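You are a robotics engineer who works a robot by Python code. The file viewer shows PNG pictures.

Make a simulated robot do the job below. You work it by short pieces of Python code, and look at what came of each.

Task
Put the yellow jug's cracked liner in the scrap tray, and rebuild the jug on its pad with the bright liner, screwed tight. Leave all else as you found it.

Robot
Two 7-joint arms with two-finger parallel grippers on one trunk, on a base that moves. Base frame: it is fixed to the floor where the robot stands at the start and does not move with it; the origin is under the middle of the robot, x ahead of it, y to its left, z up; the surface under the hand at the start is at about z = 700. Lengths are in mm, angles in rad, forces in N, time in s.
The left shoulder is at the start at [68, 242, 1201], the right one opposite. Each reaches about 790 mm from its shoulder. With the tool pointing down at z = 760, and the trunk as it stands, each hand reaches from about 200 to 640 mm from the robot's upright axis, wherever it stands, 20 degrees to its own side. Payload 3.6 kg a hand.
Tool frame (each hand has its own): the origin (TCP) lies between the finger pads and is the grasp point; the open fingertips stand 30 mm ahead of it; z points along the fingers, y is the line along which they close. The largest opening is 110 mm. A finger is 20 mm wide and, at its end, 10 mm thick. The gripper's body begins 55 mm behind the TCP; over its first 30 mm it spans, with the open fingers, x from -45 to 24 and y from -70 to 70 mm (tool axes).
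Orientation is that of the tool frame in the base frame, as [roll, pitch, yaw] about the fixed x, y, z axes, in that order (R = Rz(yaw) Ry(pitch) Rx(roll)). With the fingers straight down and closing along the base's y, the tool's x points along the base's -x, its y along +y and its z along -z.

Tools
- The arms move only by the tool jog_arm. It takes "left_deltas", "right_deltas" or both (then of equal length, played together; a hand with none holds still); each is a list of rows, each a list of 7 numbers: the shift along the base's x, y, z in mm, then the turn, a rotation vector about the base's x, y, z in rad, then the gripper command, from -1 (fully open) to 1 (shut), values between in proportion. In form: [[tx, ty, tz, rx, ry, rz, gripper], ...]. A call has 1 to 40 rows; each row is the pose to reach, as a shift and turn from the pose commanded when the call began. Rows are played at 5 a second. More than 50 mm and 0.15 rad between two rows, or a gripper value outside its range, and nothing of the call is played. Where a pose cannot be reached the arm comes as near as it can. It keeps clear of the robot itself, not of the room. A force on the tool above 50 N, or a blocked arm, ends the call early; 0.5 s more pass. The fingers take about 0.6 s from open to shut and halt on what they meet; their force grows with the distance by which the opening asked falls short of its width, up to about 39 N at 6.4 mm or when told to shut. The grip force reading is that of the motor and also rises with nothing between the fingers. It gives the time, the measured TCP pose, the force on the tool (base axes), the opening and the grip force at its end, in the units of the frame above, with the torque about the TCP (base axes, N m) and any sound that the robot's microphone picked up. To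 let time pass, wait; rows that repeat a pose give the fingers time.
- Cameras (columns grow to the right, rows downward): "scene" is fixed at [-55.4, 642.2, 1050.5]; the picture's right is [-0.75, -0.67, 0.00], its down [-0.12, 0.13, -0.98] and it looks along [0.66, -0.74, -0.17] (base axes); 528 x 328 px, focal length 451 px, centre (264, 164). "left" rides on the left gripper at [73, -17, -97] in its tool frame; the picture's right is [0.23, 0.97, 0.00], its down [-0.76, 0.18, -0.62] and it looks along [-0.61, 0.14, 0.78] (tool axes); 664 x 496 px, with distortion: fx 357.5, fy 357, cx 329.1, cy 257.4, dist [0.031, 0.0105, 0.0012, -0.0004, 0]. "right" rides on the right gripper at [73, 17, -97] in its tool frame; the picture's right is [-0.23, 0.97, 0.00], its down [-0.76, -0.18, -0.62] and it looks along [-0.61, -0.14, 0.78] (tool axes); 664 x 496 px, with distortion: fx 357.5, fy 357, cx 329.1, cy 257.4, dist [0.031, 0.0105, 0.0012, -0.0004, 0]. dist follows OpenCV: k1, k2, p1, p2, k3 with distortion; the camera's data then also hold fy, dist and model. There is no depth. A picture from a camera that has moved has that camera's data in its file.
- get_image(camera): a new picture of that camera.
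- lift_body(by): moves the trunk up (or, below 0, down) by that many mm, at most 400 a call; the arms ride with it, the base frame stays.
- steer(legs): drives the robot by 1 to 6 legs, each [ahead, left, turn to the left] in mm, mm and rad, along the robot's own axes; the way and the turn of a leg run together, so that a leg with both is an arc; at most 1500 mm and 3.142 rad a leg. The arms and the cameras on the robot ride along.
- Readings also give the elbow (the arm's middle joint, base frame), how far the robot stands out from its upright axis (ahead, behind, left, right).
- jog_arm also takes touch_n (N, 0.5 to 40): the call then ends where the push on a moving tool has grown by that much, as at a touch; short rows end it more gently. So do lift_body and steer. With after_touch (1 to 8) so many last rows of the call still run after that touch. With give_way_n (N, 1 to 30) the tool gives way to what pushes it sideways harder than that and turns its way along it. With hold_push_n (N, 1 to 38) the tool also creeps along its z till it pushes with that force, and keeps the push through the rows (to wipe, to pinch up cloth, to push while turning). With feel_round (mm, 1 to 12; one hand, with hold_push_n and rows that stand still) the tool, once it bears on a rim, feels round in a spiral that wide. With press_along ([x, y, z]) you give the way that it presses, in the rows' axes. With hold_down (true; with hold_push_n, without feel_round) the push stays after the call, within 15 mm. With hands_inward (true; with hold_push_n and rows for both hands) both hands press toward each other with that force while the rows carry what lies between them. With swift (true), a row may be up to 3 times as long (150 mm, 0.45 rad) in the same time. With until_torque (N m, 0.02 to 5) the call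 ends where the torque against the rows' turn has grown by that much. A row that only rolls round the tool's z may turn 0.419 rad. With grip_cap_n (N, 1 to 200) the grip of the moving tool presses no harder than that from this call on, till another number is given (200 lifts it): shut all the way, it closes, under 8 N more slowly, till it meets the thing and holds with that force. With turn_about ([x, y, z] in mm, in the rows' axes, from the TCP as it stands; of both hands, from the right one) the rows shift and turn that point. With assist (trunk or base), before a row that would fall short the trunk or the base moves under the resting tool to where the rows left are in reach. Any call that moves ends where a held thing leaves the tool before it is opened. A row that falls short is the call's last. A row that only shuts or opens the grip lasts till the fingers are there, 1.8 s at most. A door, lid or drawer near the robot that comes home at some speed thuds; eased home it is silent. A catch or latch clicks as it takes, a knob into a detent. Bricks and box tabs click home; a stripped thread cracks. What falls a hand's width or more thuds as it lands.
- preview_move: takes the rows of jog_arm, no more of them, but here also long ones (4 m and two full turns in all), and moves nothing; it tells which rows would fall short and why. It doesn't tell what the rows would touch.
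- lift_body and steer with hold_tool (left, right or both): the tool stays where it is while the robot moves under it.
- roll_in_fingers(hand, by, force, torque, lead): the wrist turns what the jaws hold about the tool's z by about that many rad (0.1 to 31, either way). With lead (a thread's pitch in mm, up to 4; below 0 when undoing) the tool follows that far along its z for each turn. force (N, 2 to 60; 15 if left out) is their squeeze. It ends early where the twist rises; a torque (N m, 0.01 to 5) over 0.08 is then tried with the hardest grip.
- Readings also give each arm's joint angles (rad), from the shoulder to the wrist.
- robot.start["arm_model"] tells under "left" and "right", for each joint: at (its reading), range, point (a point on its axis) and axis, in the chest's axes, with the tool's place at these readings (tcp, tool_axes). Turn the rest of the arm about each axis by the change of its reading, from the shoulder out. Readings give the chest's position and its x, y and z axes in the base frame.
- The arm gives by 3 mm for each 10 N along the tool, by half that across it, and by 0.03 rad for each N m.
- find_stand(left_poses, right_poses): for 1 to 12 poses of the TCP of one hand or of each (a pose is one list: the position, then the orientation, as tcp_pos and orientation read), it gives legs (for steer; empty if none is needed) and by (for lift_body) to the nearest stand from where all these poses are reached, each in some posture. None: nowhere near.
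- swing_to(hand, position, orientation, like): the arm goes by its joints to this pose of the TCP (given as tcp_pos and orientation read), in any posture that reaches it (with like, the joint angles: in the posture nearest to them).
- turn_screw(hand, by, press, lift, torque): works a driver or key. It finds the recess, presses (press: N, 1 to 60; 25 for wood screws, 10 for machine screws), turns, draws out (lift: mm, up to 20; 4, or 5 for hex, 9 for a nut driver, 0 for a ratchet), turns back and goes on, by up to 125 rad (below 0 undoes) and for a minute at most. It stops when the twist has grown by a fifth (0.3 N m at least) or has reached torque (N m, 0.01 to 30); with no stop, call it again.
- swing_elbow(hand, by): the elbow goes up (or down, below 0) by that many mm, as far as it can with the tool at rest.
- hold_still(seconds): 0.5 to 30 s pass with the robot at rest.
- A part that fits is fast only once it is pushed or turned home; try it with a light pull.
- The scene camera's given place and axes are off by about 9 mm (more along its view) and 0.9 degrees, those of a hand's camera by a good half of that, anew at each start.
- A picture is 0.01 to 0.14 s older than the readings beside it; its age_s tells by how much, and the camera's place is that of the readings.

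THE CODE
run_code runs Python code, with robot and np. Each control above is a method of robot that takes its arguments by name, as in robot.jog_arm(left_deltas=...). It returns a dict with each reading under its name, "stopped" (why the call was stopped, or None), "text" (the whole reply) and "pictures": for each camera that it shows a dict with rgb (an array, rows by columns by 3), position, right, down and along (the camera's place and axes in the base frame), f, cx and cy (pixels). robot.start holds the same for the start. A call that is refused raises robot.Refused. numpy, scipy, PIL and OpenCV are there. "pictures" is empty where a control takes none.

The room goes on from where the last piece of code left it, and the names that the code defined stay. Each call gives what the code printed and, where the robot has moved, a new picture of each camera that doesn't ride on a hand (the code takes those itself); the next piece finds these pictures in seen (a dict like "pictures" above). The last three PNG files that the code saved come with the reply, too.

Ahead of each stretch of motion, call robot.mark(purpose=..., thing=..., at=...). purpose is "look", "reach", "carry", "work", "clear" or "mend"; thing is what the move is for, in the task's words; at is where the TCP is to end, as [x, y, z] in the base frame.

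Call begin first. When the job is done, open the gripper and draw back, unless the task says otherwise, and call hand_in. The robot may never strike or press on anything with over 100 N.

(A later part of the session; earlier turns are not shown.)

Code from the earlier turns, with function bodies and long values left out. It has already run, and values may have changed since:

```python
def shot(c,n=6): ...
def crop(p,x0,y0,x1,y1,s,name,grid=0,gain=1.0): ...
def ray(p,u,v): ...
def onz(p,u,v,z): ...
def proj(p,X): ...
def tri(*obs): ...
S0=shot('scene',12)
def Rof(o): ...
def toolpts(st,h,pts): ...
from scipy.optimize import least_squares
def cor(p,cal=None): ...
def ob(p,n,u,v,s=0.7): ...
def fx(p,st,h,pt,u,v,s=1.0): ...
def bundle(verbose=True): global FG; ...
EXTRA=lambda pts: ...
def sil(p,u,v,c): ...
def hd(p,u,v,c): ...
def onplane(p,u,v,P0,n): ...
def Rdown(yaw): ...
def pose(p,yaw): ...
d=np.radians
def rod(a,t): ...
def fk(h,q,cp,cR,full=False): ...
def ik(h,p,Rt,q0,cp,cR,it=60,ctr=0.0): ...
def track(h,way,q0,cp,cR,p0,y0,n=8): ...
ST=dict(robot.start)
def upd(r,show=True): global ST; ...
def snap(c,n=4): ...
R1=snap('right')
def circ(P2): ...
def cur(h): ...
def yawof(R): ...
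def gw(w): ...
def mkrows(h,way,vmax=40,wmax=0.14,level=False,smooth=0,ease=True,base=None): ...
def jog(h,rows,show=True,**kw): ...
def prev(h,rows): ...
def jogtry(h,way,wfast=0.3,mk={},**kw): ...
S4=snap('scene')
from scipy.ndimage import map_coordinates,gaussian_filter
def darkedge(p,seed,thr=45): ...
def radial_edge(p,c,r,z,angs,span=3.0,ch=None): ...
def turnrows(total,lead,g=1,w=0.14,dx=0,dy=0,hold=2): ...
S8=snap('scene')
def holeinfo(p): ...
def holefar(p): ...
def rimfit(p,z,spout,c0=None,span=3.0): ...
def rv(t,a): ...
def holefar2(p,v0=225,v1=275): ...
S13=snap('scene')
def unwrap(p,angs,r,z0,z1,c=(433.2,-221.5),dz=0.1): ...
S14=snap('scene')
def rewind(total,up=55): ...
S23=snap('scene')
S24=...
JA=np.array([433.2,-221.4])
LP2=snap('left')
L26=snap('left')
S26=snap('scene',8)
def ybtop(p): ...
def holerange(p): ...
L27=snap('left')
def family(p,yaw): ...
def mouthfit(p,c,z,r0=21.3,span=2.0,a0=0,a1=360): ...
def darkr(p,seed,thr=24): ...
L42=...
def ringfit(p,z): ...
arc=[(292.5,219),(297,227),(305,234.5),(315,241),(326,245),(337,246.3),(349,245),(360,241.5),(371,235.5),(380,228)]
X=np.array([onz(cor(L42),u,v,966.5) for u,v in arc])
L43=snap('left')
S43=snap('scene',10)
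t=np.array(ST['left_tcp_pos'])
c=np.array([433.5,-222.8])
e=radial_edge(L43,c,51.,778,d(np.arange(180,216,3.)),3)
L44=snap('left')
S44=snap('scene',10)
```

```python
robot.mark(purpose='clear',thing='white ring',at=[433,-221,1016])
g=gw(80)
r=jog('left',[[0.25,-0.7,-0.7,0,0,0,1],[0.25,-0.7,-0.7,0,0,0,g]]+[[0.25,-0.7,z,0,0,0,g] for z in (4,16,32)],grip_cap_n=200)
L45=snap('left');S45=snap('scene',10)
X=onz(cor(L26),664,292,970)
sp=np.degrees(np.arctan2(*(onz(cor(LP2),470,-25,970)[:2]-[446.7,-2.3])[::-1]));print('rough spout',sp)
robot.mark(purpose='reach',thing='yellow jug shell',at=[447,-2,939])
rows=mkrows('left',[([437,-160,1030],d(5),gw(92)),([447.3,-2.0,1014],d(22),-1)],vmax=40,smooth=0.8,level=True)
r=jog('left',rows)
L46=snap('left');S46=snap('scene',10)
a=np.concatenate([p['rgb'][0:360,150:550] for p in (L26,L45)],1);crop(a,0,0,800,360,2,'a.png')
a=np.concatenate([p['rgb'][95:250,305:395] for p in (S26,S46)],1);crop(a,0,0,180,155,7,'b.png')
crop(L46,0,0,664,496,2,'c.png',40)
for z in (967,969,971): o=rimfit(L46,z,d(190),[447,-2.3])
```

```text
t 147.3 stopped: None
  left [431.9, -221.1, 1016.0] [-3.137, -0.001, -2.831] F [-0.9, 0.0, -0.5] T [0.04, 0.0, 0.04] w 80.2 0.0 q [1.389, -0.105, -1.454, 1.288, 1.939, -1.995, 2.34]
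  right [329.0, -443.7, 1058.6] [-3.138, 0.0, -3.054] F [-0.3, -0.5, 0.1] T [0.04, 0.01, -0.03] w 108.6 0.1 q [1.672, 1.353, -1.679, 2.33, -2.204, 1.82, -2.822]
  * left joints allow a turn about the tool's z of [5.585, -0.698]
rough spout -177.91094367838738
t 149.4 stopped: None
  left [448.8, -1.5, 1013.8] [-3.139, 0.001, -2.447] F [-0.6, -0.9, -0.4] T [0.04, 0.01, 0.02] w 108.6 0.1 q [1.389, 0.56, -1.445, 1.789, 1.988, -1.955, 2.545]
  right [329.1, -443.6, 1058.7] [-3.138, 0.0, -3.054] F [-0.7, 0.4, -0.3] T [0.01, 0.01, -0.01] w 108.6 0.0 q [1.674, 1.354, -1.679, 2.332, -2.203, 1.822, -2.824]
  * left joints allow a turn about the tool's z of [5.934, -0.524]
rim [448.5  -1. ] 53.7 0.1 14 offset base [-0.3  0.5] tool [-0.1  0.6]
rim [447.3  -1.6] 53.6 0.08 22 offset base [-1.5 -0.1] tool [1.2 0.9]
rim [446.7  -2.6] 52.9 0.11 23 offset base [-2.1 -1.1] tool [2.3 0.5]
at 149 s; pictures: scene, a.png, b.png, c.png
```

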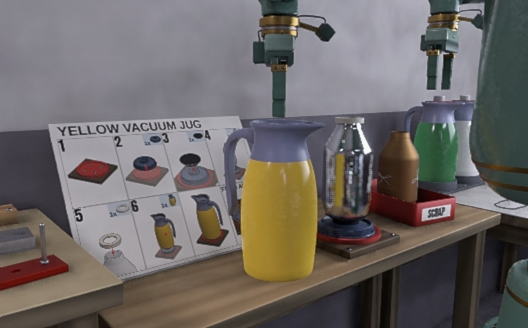

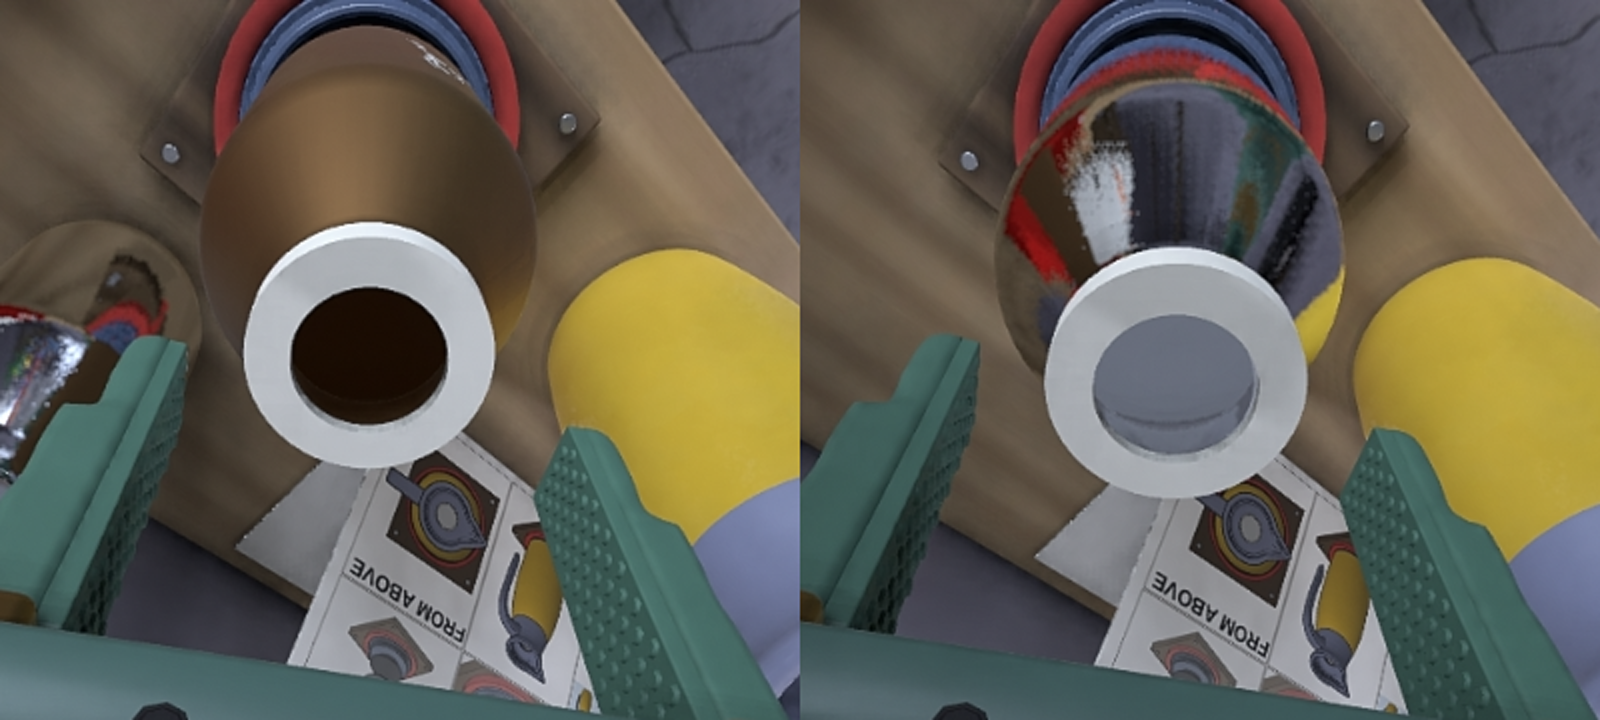

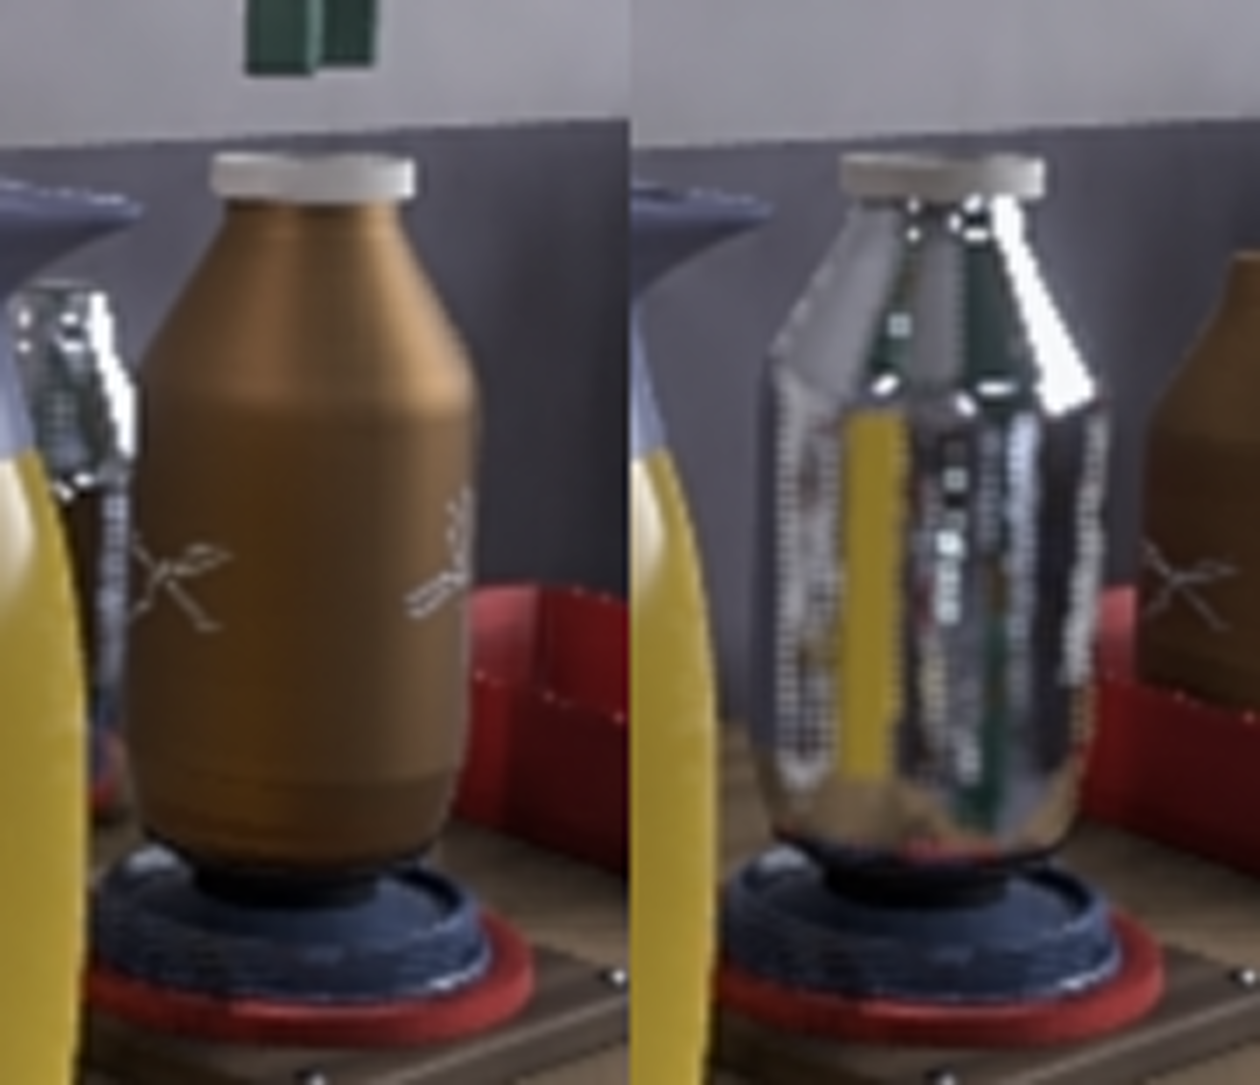

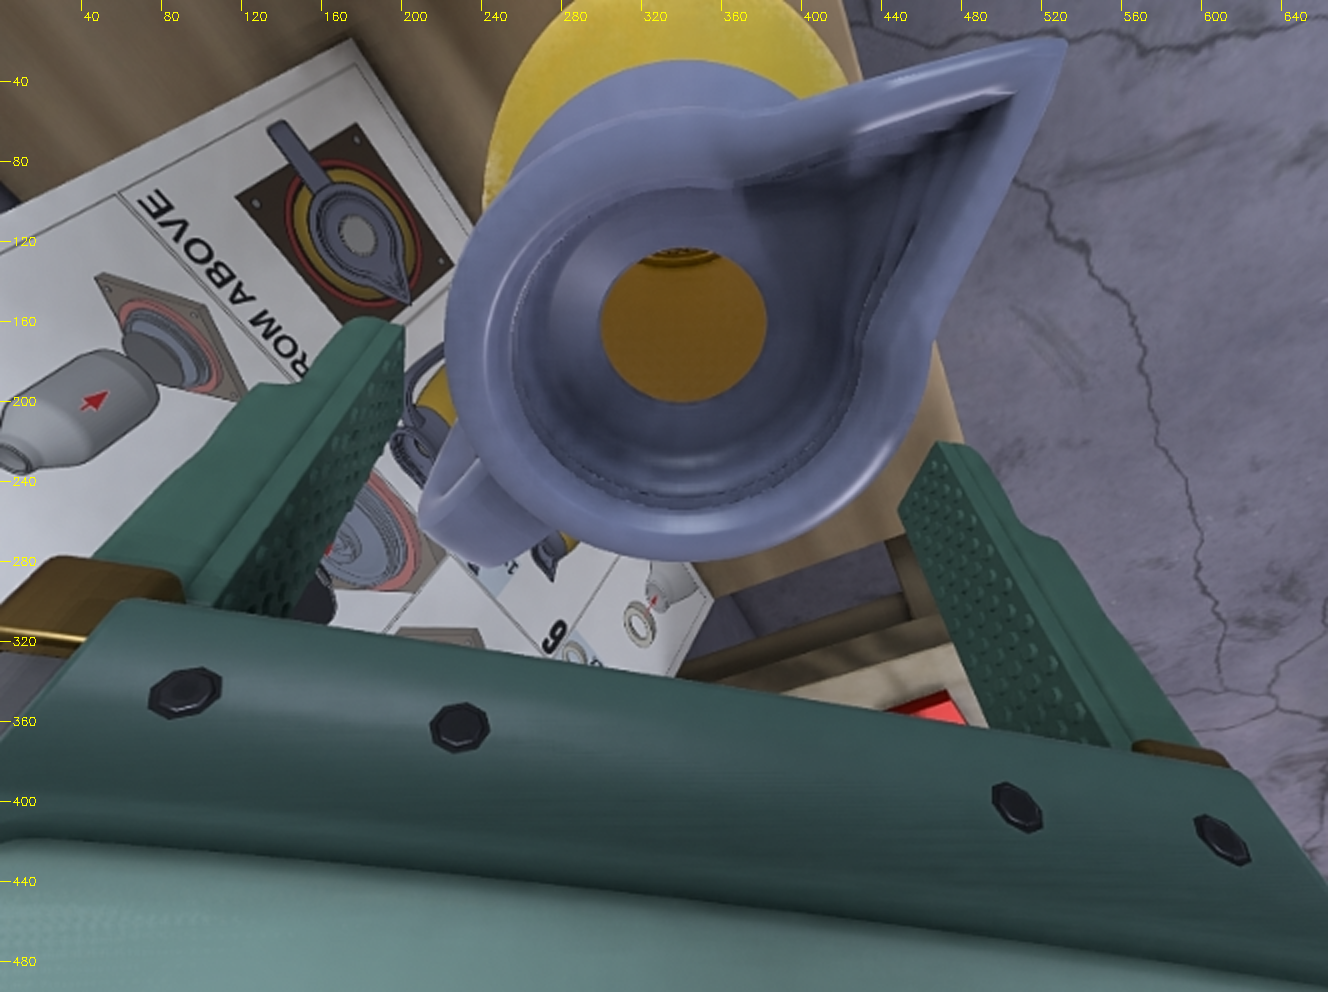

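```python
c=np.array([447.0,-2.1]);X=onz(cor(L46),532.5,20.5,970.5);spa=np.arctan2(X[1]-c[1],X[0]-c[0]);print(X,np.degrees(spa),np.linalg.norm(X[:2]-c))
yaw=ST['left_orientation'][2];off=(yaw-spa+np.pi)%(2*np.pi)-np.pi;print('offset deg',np.degrees(off))
o=rimfit(L46,970,spa,c)
dy=float(d(31)-off)
rows=[[o[0]*.5,o[1]*.5,-1,0,0,dy*.5,gw(103)],[o[0],o[1],-3,0,0,dy,gw(103)],[o[0],o[1],-6,0,0,dy,-1],[o[0],o[1],-9,0,0,dy,-1]]
r=jog('left',[[float(v) for v in x] for x in rows])
L47=snap('left')
for z in (969,970): o=rimfit(L47,z,spa,c)
```

```text
[360.93913771 -15.89505504 970.5       ] -170.89328948750332 87.15948348310909
offset deg 30.69051701899087
rim [447.9  -2.7] 53.3 0.28 23 offset base [-0.9 -1.2] tool [ 1.5 -0.3]
t 150.5 stopped: None
  left [448.2, -1.8, 1005.2] [3.141, -0.001, -2.441] F [-1.0, 1.3, 0.2] T [-0.01, 0.05, 0.0] w 109.7 0.2 q [1.37, 0.557, -1.45, 1.784, 1.96, -1.939, 2.541]
  right [329.1, -443.5, 1058.7] [-3.138, 0.0, -3.054] F [0.2, -1.3, -0.3] T [0.02, 0.02, 0.04] w 108.6 0.1 q [1.674, 1.353, -1.679, 2.332, -2.203, 1.822, -2.824]
  * left joints allow a turn about the tool's z of [5.934, -0.524]
rim [446.6  -1. ] 54.1 0.08 17 offset base [-1.6  0.8] tool [0.7 1.6]
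rim [446.3  -1.4] 53.7 0.13 25 offset base [-1.9  0.4] tool [1.2 1.5]
at 151 s; pictures: scene
```

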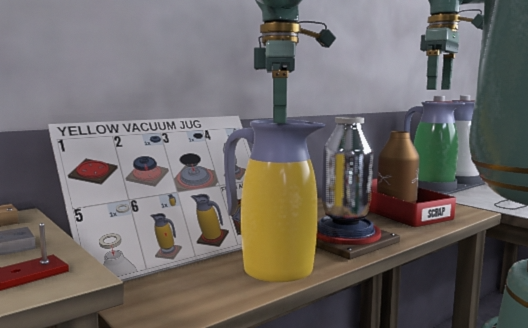

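```python
rows=[[-2.4,0.35,-1.5,0,0,0,-1]]+[[-2.4,0.35,z,0,0,0,-1] for z in (-10,-22,-34,-46,-56,-64.5)]
r=jog('left',rows,touch_n=3)
L48=snap('left');S48=snap('scene',10)
if r['stopped'] is None:
    r=jog('left',[[0,0,0,0,0,0,1]]*4);print(r.get('left_mean force'))
DEEP=dict(ST)
L49=snap('left');S49=snap('scene',10)
crop(L49,0,0,664,496,2,'a.png',40)
a=np.concatenate([p['rgb'][85:290,205:335] for p in (S46,S49)],1);crop(a,0,0,260,205,5,'b.png')
```

```text
t 153.7 stopped: None
  left [445.7, -4.0, 939.8] [3.141, -0.001, -2.441] F [0.5, 0.4, -0.2] T [0.04, -0.02, 0.0] w 109.7 0.1 q [1.215, 0.534, -1.445, 1.716, 1.77, -1.845, 2.452]
  right [329.0, -443.4, 1058.8] [-3.138, 0.0, -3.054] F [-0.5, 0.3, -0.1] T [-0.01, 0.0, 0.04] w 108.6 0.1 q [1.674, 1.353, -1.679, 2.332, -2.203, 1.822, -2.824]
  * left joints allow a turn about the tool's z of [5.585, -0.524]
t 154.8 stopped: None
  left [445.5, -3.9, 940.0] [3.139, -0.003, -2.441] F [-1.0, 0.7, 1.2] T [-0.04, 0.06, 0.0] w 105.1 38.6 q [1.215, 0.534, -1.447, 1.716, 1.772, -1.847, 2.452]
  right [328.9, -443.5, 1058.8] [-3.138, 0.0, -3.054] F [-0.4, -0.5, -0.7] T [0.0, 0.0, -0.01] w 108.6 0.2 q [1.672, 1.353, -1.679, 2.332, -2.203, 1.822, -2.824]
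  * left joints allow a turn about the tool's z of [5.585, -0.524]
[-0.44, 0.32, 1.1]
at 155 s; pictures: scene, a.png, b.png
```

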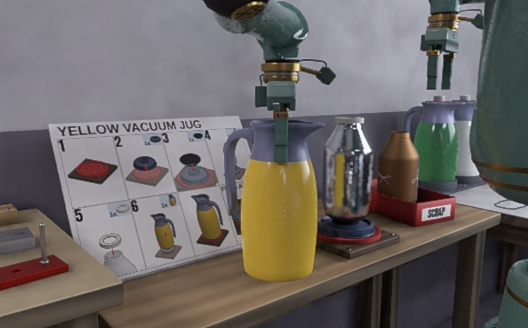

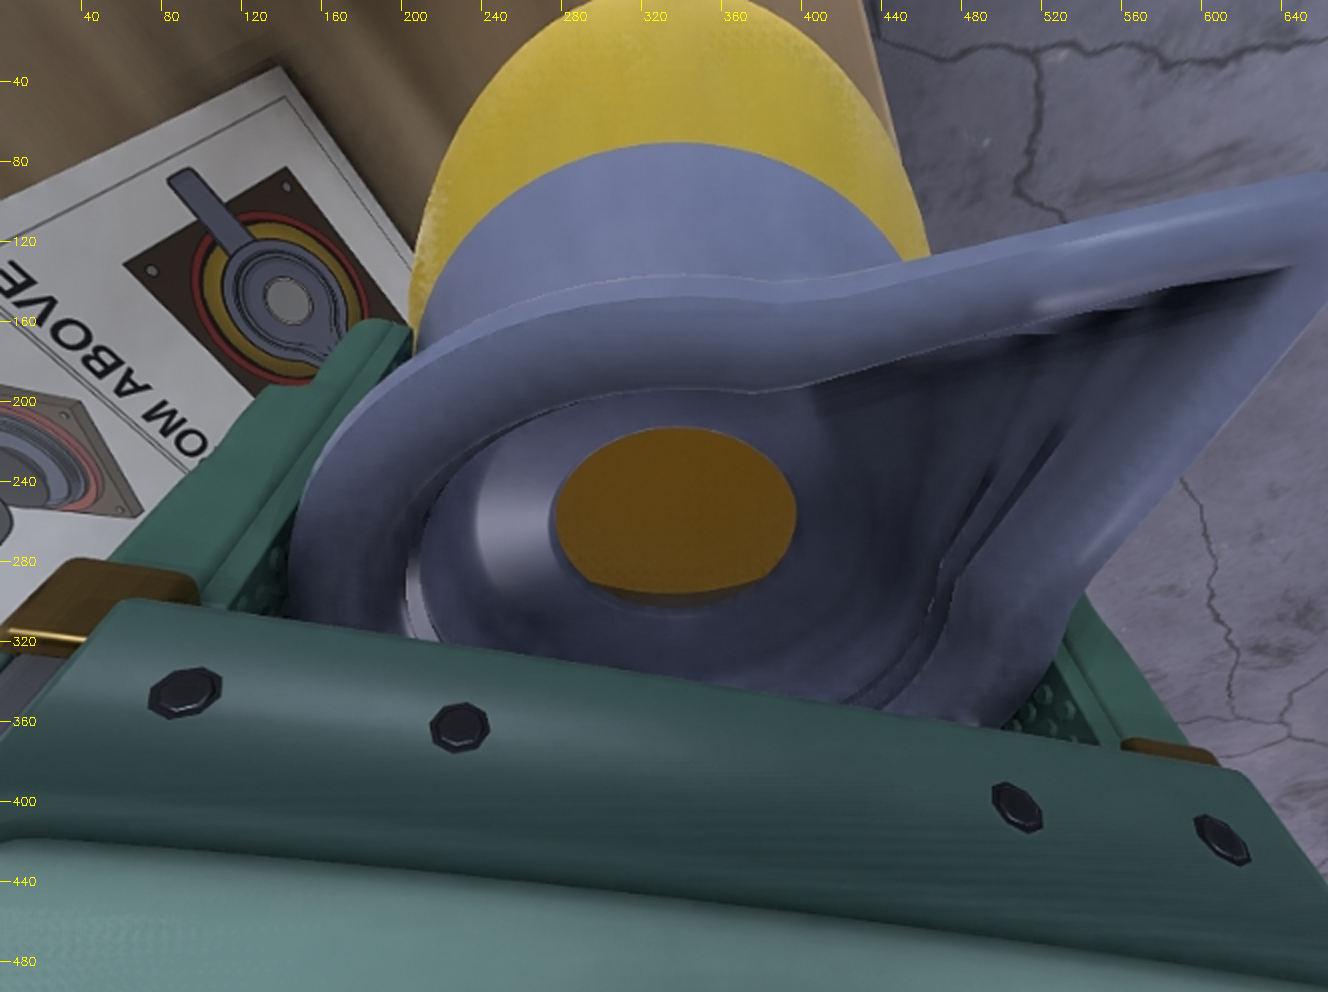

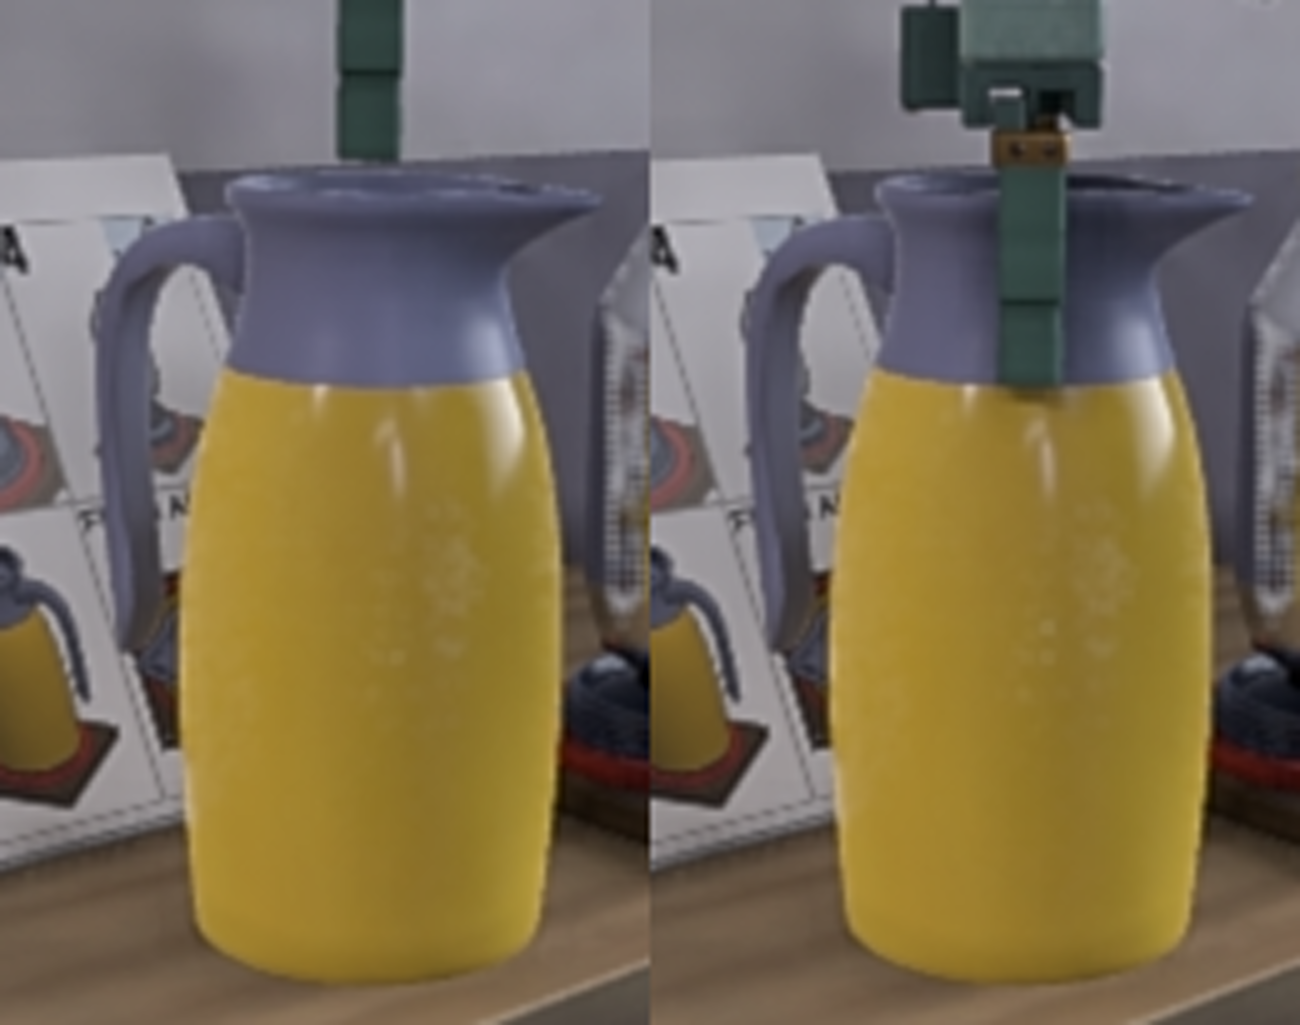

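```python
def shellfit(p,show=True):
    # shell circles in the tool frame: mouth hole (near edge) and yellow/grey border
    t=np.array(p['st']['left_tcp_pos']);R_=Rof(p['st']['left_orientation']);q=cor(p);im=p['rgb'].astype(float);Y=im[...,0]-im[...,2]
    pts=[]
    for u in range(250,431,10):
        col=Y[20:150,u-1:u+2].mean(1);i=np.where((col[:-1]>20)&(col[1:]<=20))[0]
        if len(i): i=i[-1];pts.append((u,20+i+(col[i]-20)/(col[i]-col[i+1])))
    return np.array(pts)
robot.mark(purpose='carry',thing='yellow jug shell',at=[433.3,-222,980])
p,_=cur('left')
rows=[[0,0,2,0,0,0,1]]+mkrows('left',[(p+[0,-6,130],0,None),([443,-55,1205],0,None),([439,-120,1226],0,None),([433.6,-221.6,1222],0,None)],vmax=26,smooth=1.5,level=False)
t=robot.preview_move(left_deltas=rows)['text'];print(len(rows),t)
if 'every row' in t:
    r=jog('left',rows)
    L50=snap('left');S50=snap('scene',12);R50=snap('right',6)
    print((shellfit(L50)-shellfit(L49))[:,1].round(2))
    a=np.concatenate([p['rgb'][0:250,295:405] for p in (S24,S50)],1);crop(a,0,0,220,250,5,'a.png')
    crop(L50,0,0,664,496,2,'b.png',40)
```

```text
20 every row is in reach
t 159.2 stopped: None
  left [433.9, -221.0, 1221.3] [3.138, 0.002, -2.44] F [0.4, 0.3, -1.0] T [0.0, 0.04, 0.01] w 105.1 39.2 q [1.977, -0.124, -1.524, 1.18, 2.585, -2.096, 2.749]
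  right [329.2, -443.7, 1058.6] [-3.138, 0.0, -3.054] F [0.2, -0.2, 0.8] T [-0.01, 0.01, -0.03] w 108.6 0.0 q [1.689, 1.354, -1.688, 2.334, -2.199, 1.826, -2.826]
  * left joints allow a turn about the tool's z of [6.283, -0.524]
[ 0.03  0.05  0.03  0.05 -0.02 -0.01 -0.02 -0.05 -0.03 -0.02 -0.04 -0.01
 -0.05 -0.02 -0.08 -0.02 -0.05  0.02  0.01]
at 159 s; pictures: scene, a.png, b.png
```

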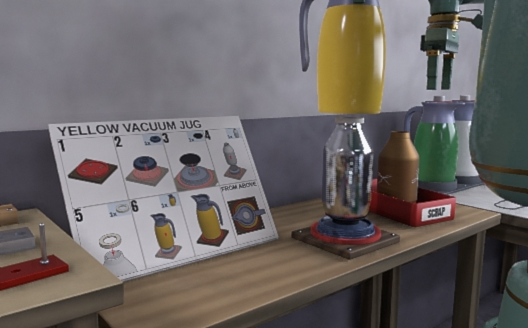

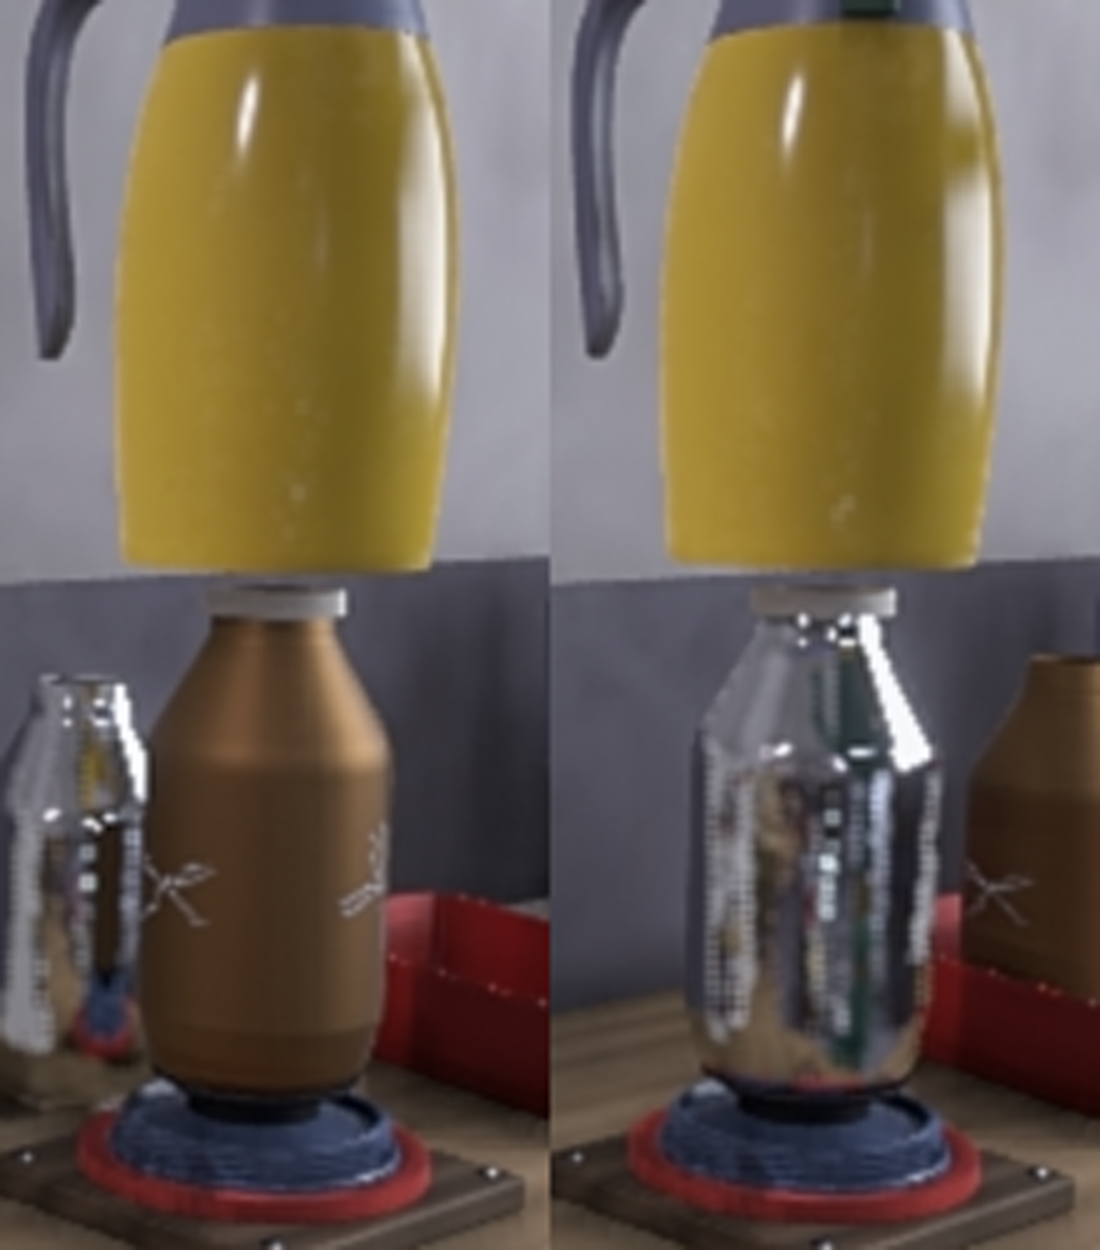

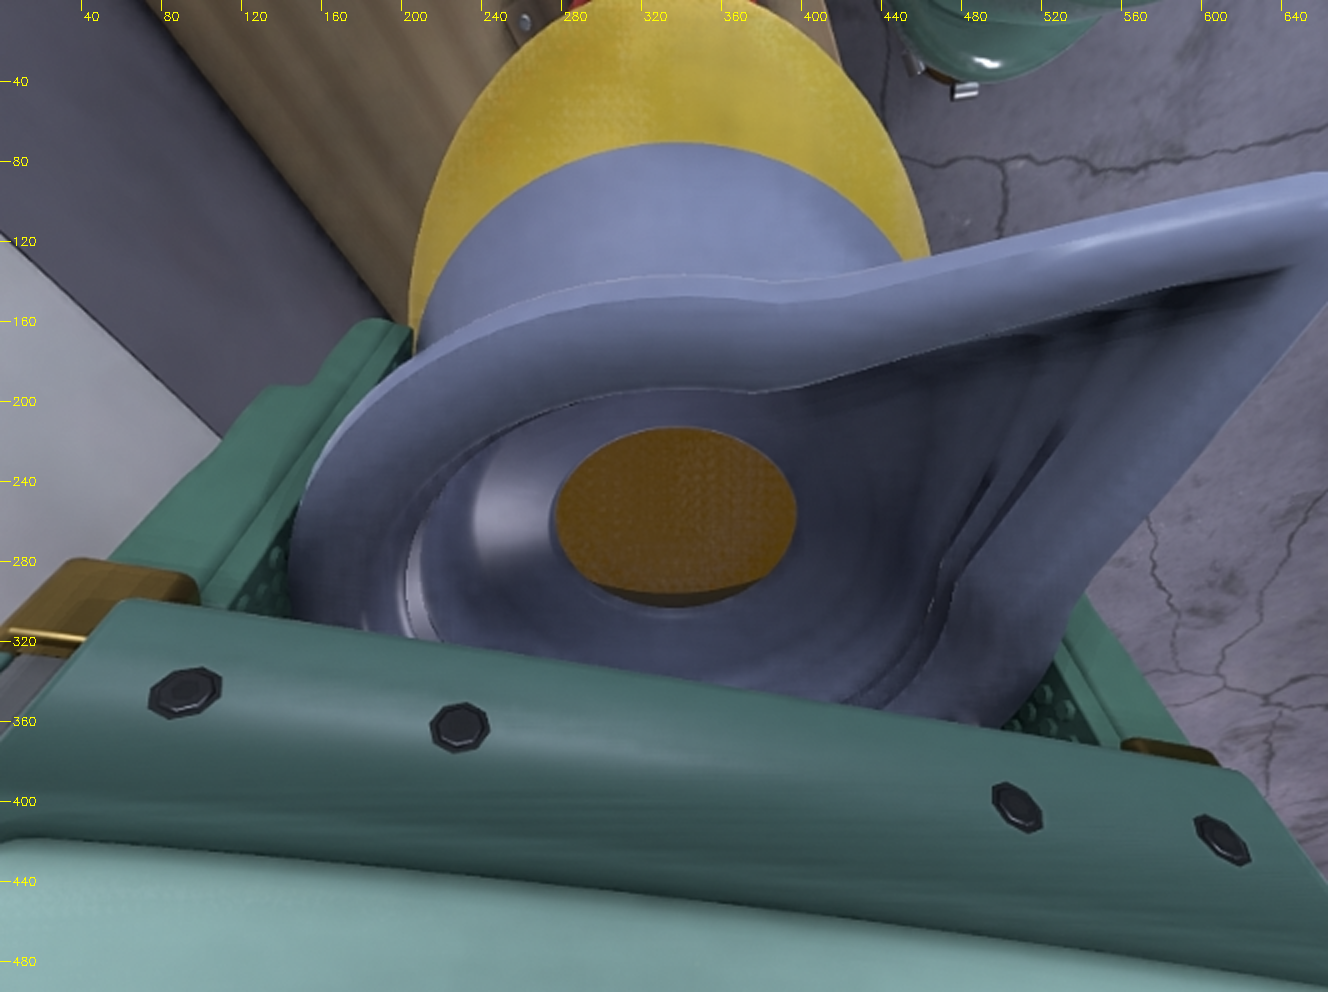

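```python
zs=[4,12,25,42,60,80,100,120,140,160,178,195,208,218,225,229]
rows=[[-0.2*z/229,-0.6*z/229,-float(z),0,0,0.3*z/229,1] for z in zs]
t=robot.preview_move(left_deltas=rows)['text'];print(t)
if 'every row' in t:
    r=jog('left',rows)
    L51=snap('left');S51=snap('scene',12);R51=snap('right',8)
    print((shellfit(L51)-shellfit(L49))[:,1].round(2))
    a=np.concatenate([p['rgb'][195:255,300:395] for p in (S23,S51)],0);crop(a,0,0,95,120,9,'a.png',gain=1.3)
    crop(R51,440,20,664,200,6,'b.png',20);crop(L51,150,0,550,360,3,'c.png',20)
```

```text
every row is in reach
t 162.9 stopped: None
  left [435.0, -221.4, 992.3] [3.138, 0.005, -2.144] F [-0.5, -0.2, -1.7] T [0.0, 0.08, -0.03] w 105.1 39.2 q [1.531, -0.119, -1.717, 1.25, 2.012, -1.698, 2.901]
  right [329.2, -443.7, 1058.6] [-3.138, 0.0, -3.054] F [-0.7, -0.2, -0.4] T [0.0, 0.03, 0.01] w 108.6 0.0 q [1.691, 1.351, -1.705, 2.33, -2.201, 1.81, -2.819]
  * left joints allow a turn about the tool's z of [6.109, -0.524]
[0.12 0.12 0.13 0.14 0.1  0.11 0.09 0.13 0.17 0.18 0.15 0.16 0.13 0.15
 0.12 0.12 0.1  0.2  0.16]
at 163 s; pictures: scene, a.png, b.png, c.png
```

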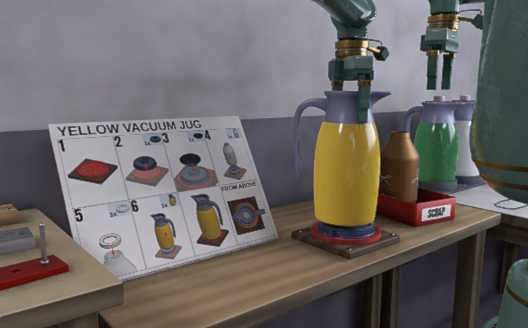

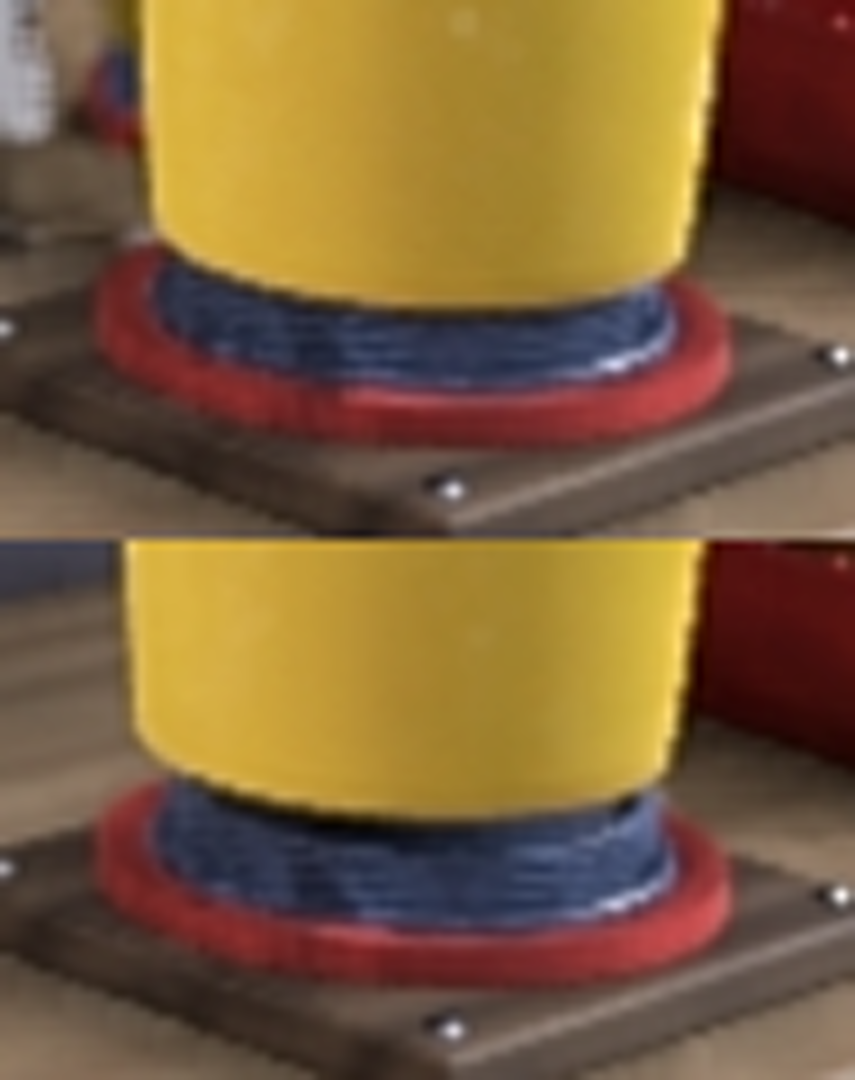

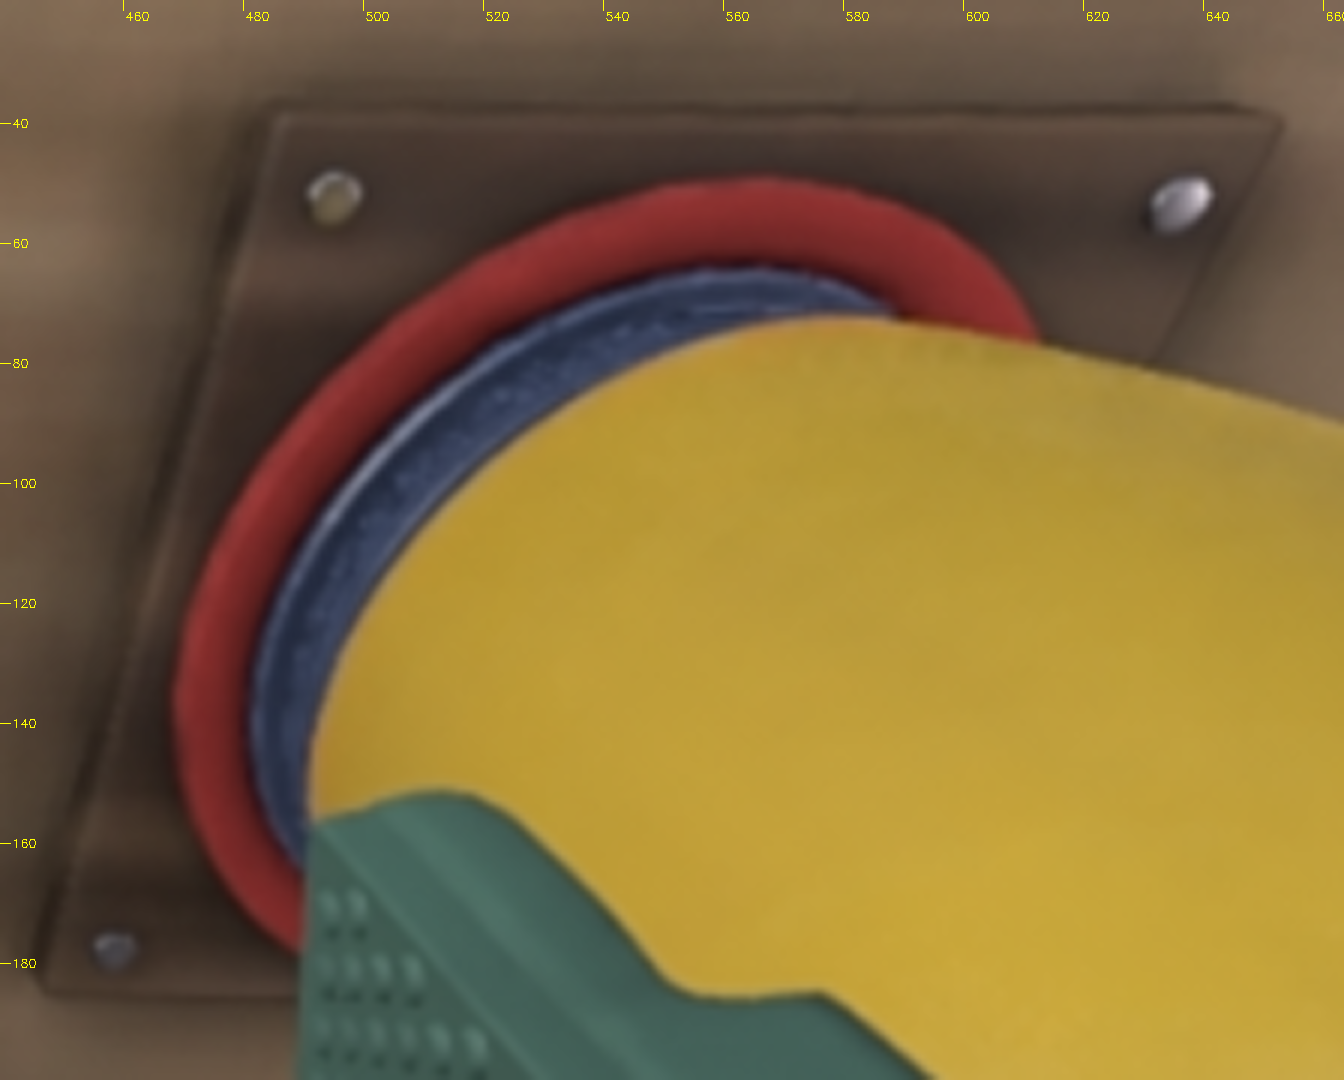

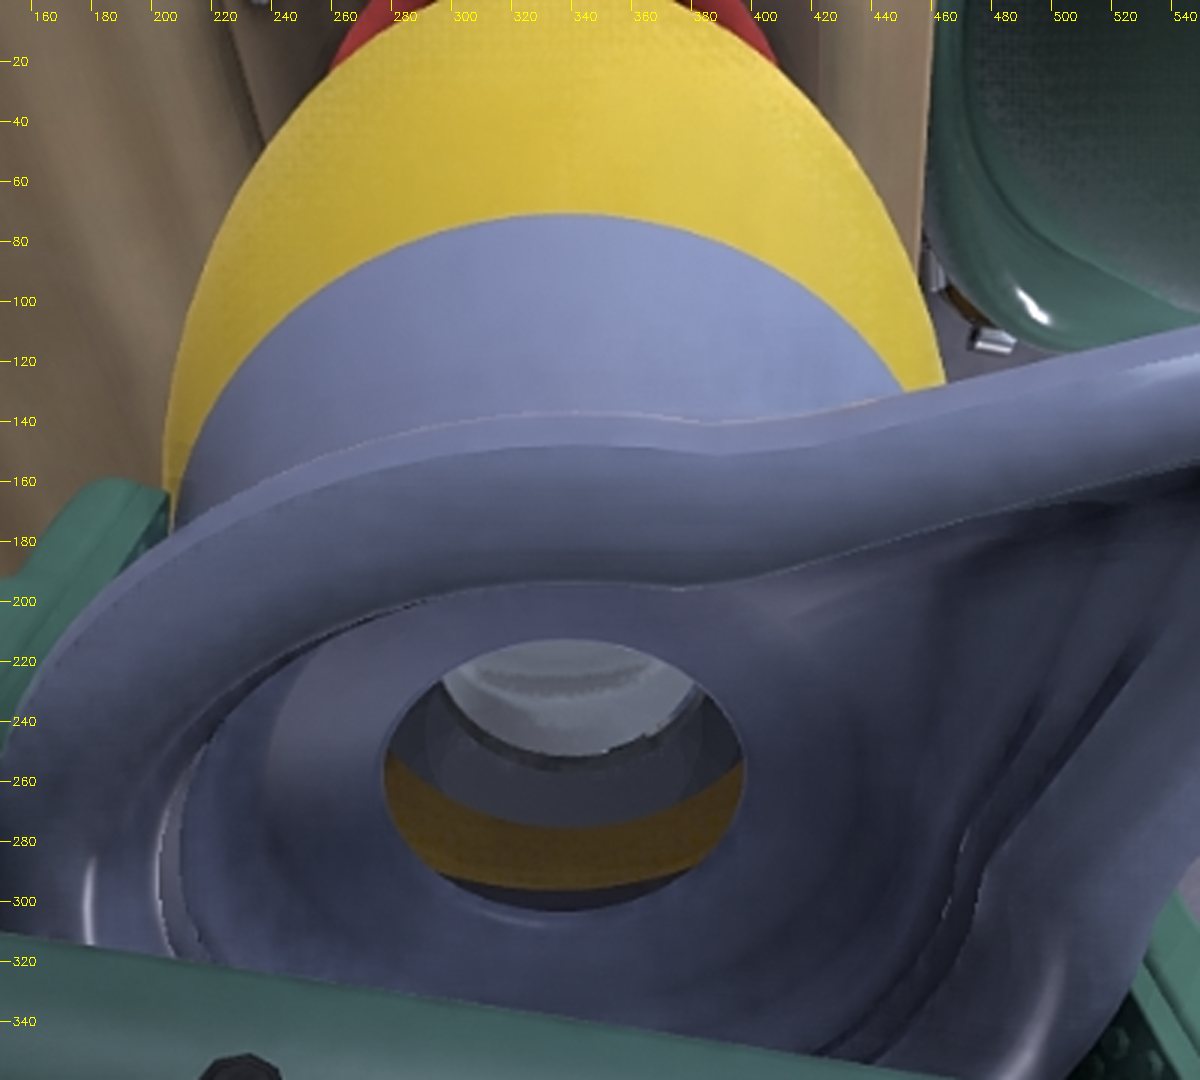

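```python
def yel(p):
    a=p['rgb'].astype(float);return a[...,1]-a[...,2]
def silrows(p,rows,c=(433.2,-221.4)):
    Y=yel(p);q=cor(S0);out=[]
    for v in rows:
        L_=Y[v-1:v+2,305:395].mean(0);mid=L_[25:60];
        i=np.argmax(L_>25);i0=i+3;th=(L_[i0]+np.median(L_[max(i-5,0):i-2]))/2;j=np.argmax(L_>th);ul=305+j-1+(th-L_[j-1])/(L_[j]-L_[j-1])
        Rr=L_[::-1];i=np.argmax(Rr>25);th=(Rr[i+3]+np.median(Rr[max(i-5,0):i-2]))/2;j=np.argmax(Rr>th);ur=394-(j-1+(th-Rr[j-1])/(Rr[j]-Rr[j-1]))
        o,dd=ray(q,ul,v);o2,d2=ray(q,ur,v)
        a,b=sil(q,ul,v,c),sil(q,ur,v,c);out.append((round((a[1]+b[1])/2),round((a[0]+b[0])/2,1),round((b[0]-a[0])/2,1)))
    return out
for n,p in (('S4',S4),('S13',S13),('S23',S23),('S51',S51)): print(n,silrows(p,[140,150,195,205,214]))
def yedge(p,c,r,z,angs):
    q=cor(p);Y=gaussian_filter(yel(p),0.5);out=[]
    for a in angs:
        rr=np.arange(r+8,r-8,-0.1);X=np.c_[c[0]+rr*np.cos(a),c[1]+rr*np.sin(a),np.full(len(rr),z)];uv=proj(q,X)
        v=map_coordinates(Y,[uv[:,1],uv[:,0]],order=1);th=(v[:10].mean()+v[-10:].mean())/2;out.append(X[np.argmax(v>th)])
    return np.array(out)
def fixr(X,r,c): return least_squares(lambda c:np.linalg.norm(X[:,:2]-c,axis=1)-r,c).x.round(1)
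angs=d(np.arange(175,275,5.))
for n,p,z in (('R1 seated',R1,731),('R51',R51,756.3)):
    X=yedge(p,JA,64,z,angs);print(n,circ(X),fixr(X,64,JA))
    e=radial_edge(p,JA,77,722,d(np.arange(150,285,5.)),4);print('   red',circ(e),fixr(e,77,JA))
e=radial_edge(R51,JA,65,729,d(np.arange(170,285,5.)),3);print('base',circ(e),fixr(e,65,JA))
e=radial_edge(R1,JA,66,729,d(np.arange(170,275,5.)),1.8);print('base0',circ(e),fixr(e,65,JA))
```

```text
S4 [(922, 2.2, 59.2), (900, 1.1, 65.2), (802, -0.8, 71.8), (780, 0.9, 69.2), (760, 1.4, 67.2)]
S13 [(922, 2.0, 61.0), (900, 0.7, 65.5), (802, -1.3, 71.2), (780, 0.6, 68.0), (760, 0.6, 66.7)]
S23 [(922, 3.7, 63.2), (900, 1.8, 66.7), (802, -1.0, 72.5), (780, 2.4, 67.3), (760, 2.5, 65.8)]
S51 [(922, -1.0, 65.2), (900, -1.9, 67.2), (802, -1.6, 68.7), (780, -1.7, 66.9), (759, -1.6, 65.0)]
R1 seated (array([ 432.1, -222.7]), np.float64(62.4), 0.08) [ 433.4 -221.5]
   red (array([ 430.1, -224.5]), np.float64(74.6), 0.26) [ 432.5 -222.9]
R51 (array([ 434.2, -221.6]), np.float64(61.8), 0.1) [ 436.1 -219.9]
   red (array([ 431.4, -224.4]), np.float64(74.7), 0.3) [ 433.7 -222.8]
base (array([ 432.2, -223.4]), np.float64(62.9), 0.17) [ 433.9 -221.7]
base0 (array([ 431.4, -222.8]), np.float64(63.0), 0.25) [ 433.2 -221.5]
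at 163 s; pictures: none, as the robot has not moved
```

```python
rows=[[-1.2,-1.0,-0.8,0,0,0,1],[-2.0,-1.6,-2,0,0,0,1]]+[[-2.0,-1.6,-float(z),0,0,0,1] for z in np.arange(3.5,19,1.5)]
r=jog('left',rows,touch_n=3.5)
L52=snap('left');S52=snap('scene',12);R52=snap('right',8)
print((shellfit(L52)-shellfit(L49))[:,1].round(2))
a=np.concatenate([p['rgb'][195:255,300:395] for p in (S22,S52)],0);crop(a,0,0,95,120,9,'a.png',gain=1.3)
crop(R52,440,20,664,200,6,'b.png',20)
for n,p in (('S22',S22),('S52',S52)): print(n,silrows(p,[140,150,195,205,214]))
zb=ST['left_tcp_pos'][2]-236
X=yedge(R52,JA,64,zb,angs);print(zb,circ(X),fixr(X,64,JA))
e=radial_edge(R52,JA,65,729,d(np.arange(170,285,5.)),3);print('base',circ(e),fixr(e,65,JA))
```

```text
t 165.8 stopped: stopped in row 12 (left hand): the force on the tool changed by as much as was asked; the commanded pose now lies on the row's line, as far along as the tool got
  left [433.4, -222.2, 980.4] [3.138, 0.003, -2.144] F [-0.9, 0.0, -0.8] T [-0.04, 0.07, 0.02] w 105.1 39.0 q [1.506, -0.126, -1.726, 1.236, 1.986, -1.677, 2.889]
  right [328.9, -443.5, 1058.7] [-3.138, 0.0, -3.054] F [0.1, 0.1, 1.1] T [-0.02, 0.01, 0.01] w 108.6 0.0 q [1.691, 1.351, -1.703, 2.33, -2.201, 1.81, -2.819]
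  * left joints allow a turn about the tool's z of [5.934, -0.524]
  * stopped in row 12 (left hand) the force on the tool changed by as much as was asked; the commanded pose now lies on the row's line, as far along as the tool got
[0.08 0.1  0.13 0.13 0.09 0.09 0.06 0.14 0.12 0.15 0.16 0.15 0.13 0.15
 0.12 0.13 0.14 0.21 0.15]
Traceback (most recent call last):
  File "code66", line 5, in <module>
    a=np.concatenate([p['rgb'][195:255,300:395] for p in (S22,S52)],0);crop(a,0,0,95,120,9,'a.png',gain=1.3)
                                                          ^^^
NameError: name 'S22' is not defined
at 166 s; pictures: scene
```

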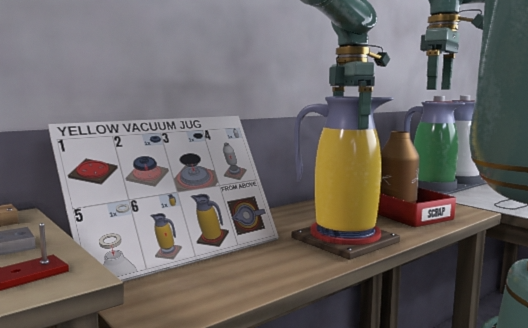

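```python
a=np.concatenate([p['rgb'][205:255,300:395] for p in (S14,S23,S52)],0);crop(a,0,0,95,150,9,'a.png',gain=1.3)
crop(R52,440,20,664,200,6,'b.png',20)
for n,p in (('S4',S4),('S52',S52)): print(n,silrows(p,[140,150,195,205,214]))
zb=ST['left_tcp_pos'][2]-236
X=yedge(R52,JA,64,zb,angs);print(zb,circ(X),fixr(X,64,JA))
e=radial_edge(R52,JA,65,729,d(np.arange(170,285,5.)),3);print('base',circ(e),fixr(e,65,JA))
def botv(p):
    Y=yel(p)[:,343:352].mean(1);seg=Y[215:245];th=(seg[2:6].mean()+0)/2;i=np.argmax(seg<th);return round(215+i-1+(seg[i-1]-th)/(seg[i-1]-seg[i]),2)
print([(n,botv(p)) for n,p in (('S4',S4),('S8',S8),('S13',S13),('S23',S23),('S51',S51),('S52',S52))])
```

```text
S4 [(922, 2.2, 59.2), (900, 1.1, 65.2), (802, -0.8, 71.8), (780, 0.9, 69.2), (760, 1.4, 67.2)]
S52 [(922, 16.5, 77.9), (900, 0.6, 65.7), (802, 1.1, 69.2), (780, 1.0, 67.8), (760, 1.4, 66.1)]
744.4 (array([ 431.8, -223.8]), np.float64(61.6), 0.09) [ 433.8 -222. ]
base (array([ 432.3, -223.1]), np.float64(63.0), 0.17) [ 433.9 -221.4]
[('S4', np.float64(235.7)), ('S8', np.float64(234.5)), ('S13', np.float64(232.76)), ('S23', np.float64(228.61)), ('S51', np.float64(225.22)), ('S52', np.float64(230.28))]
at 166 s; pictures: a.png, b.png
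```

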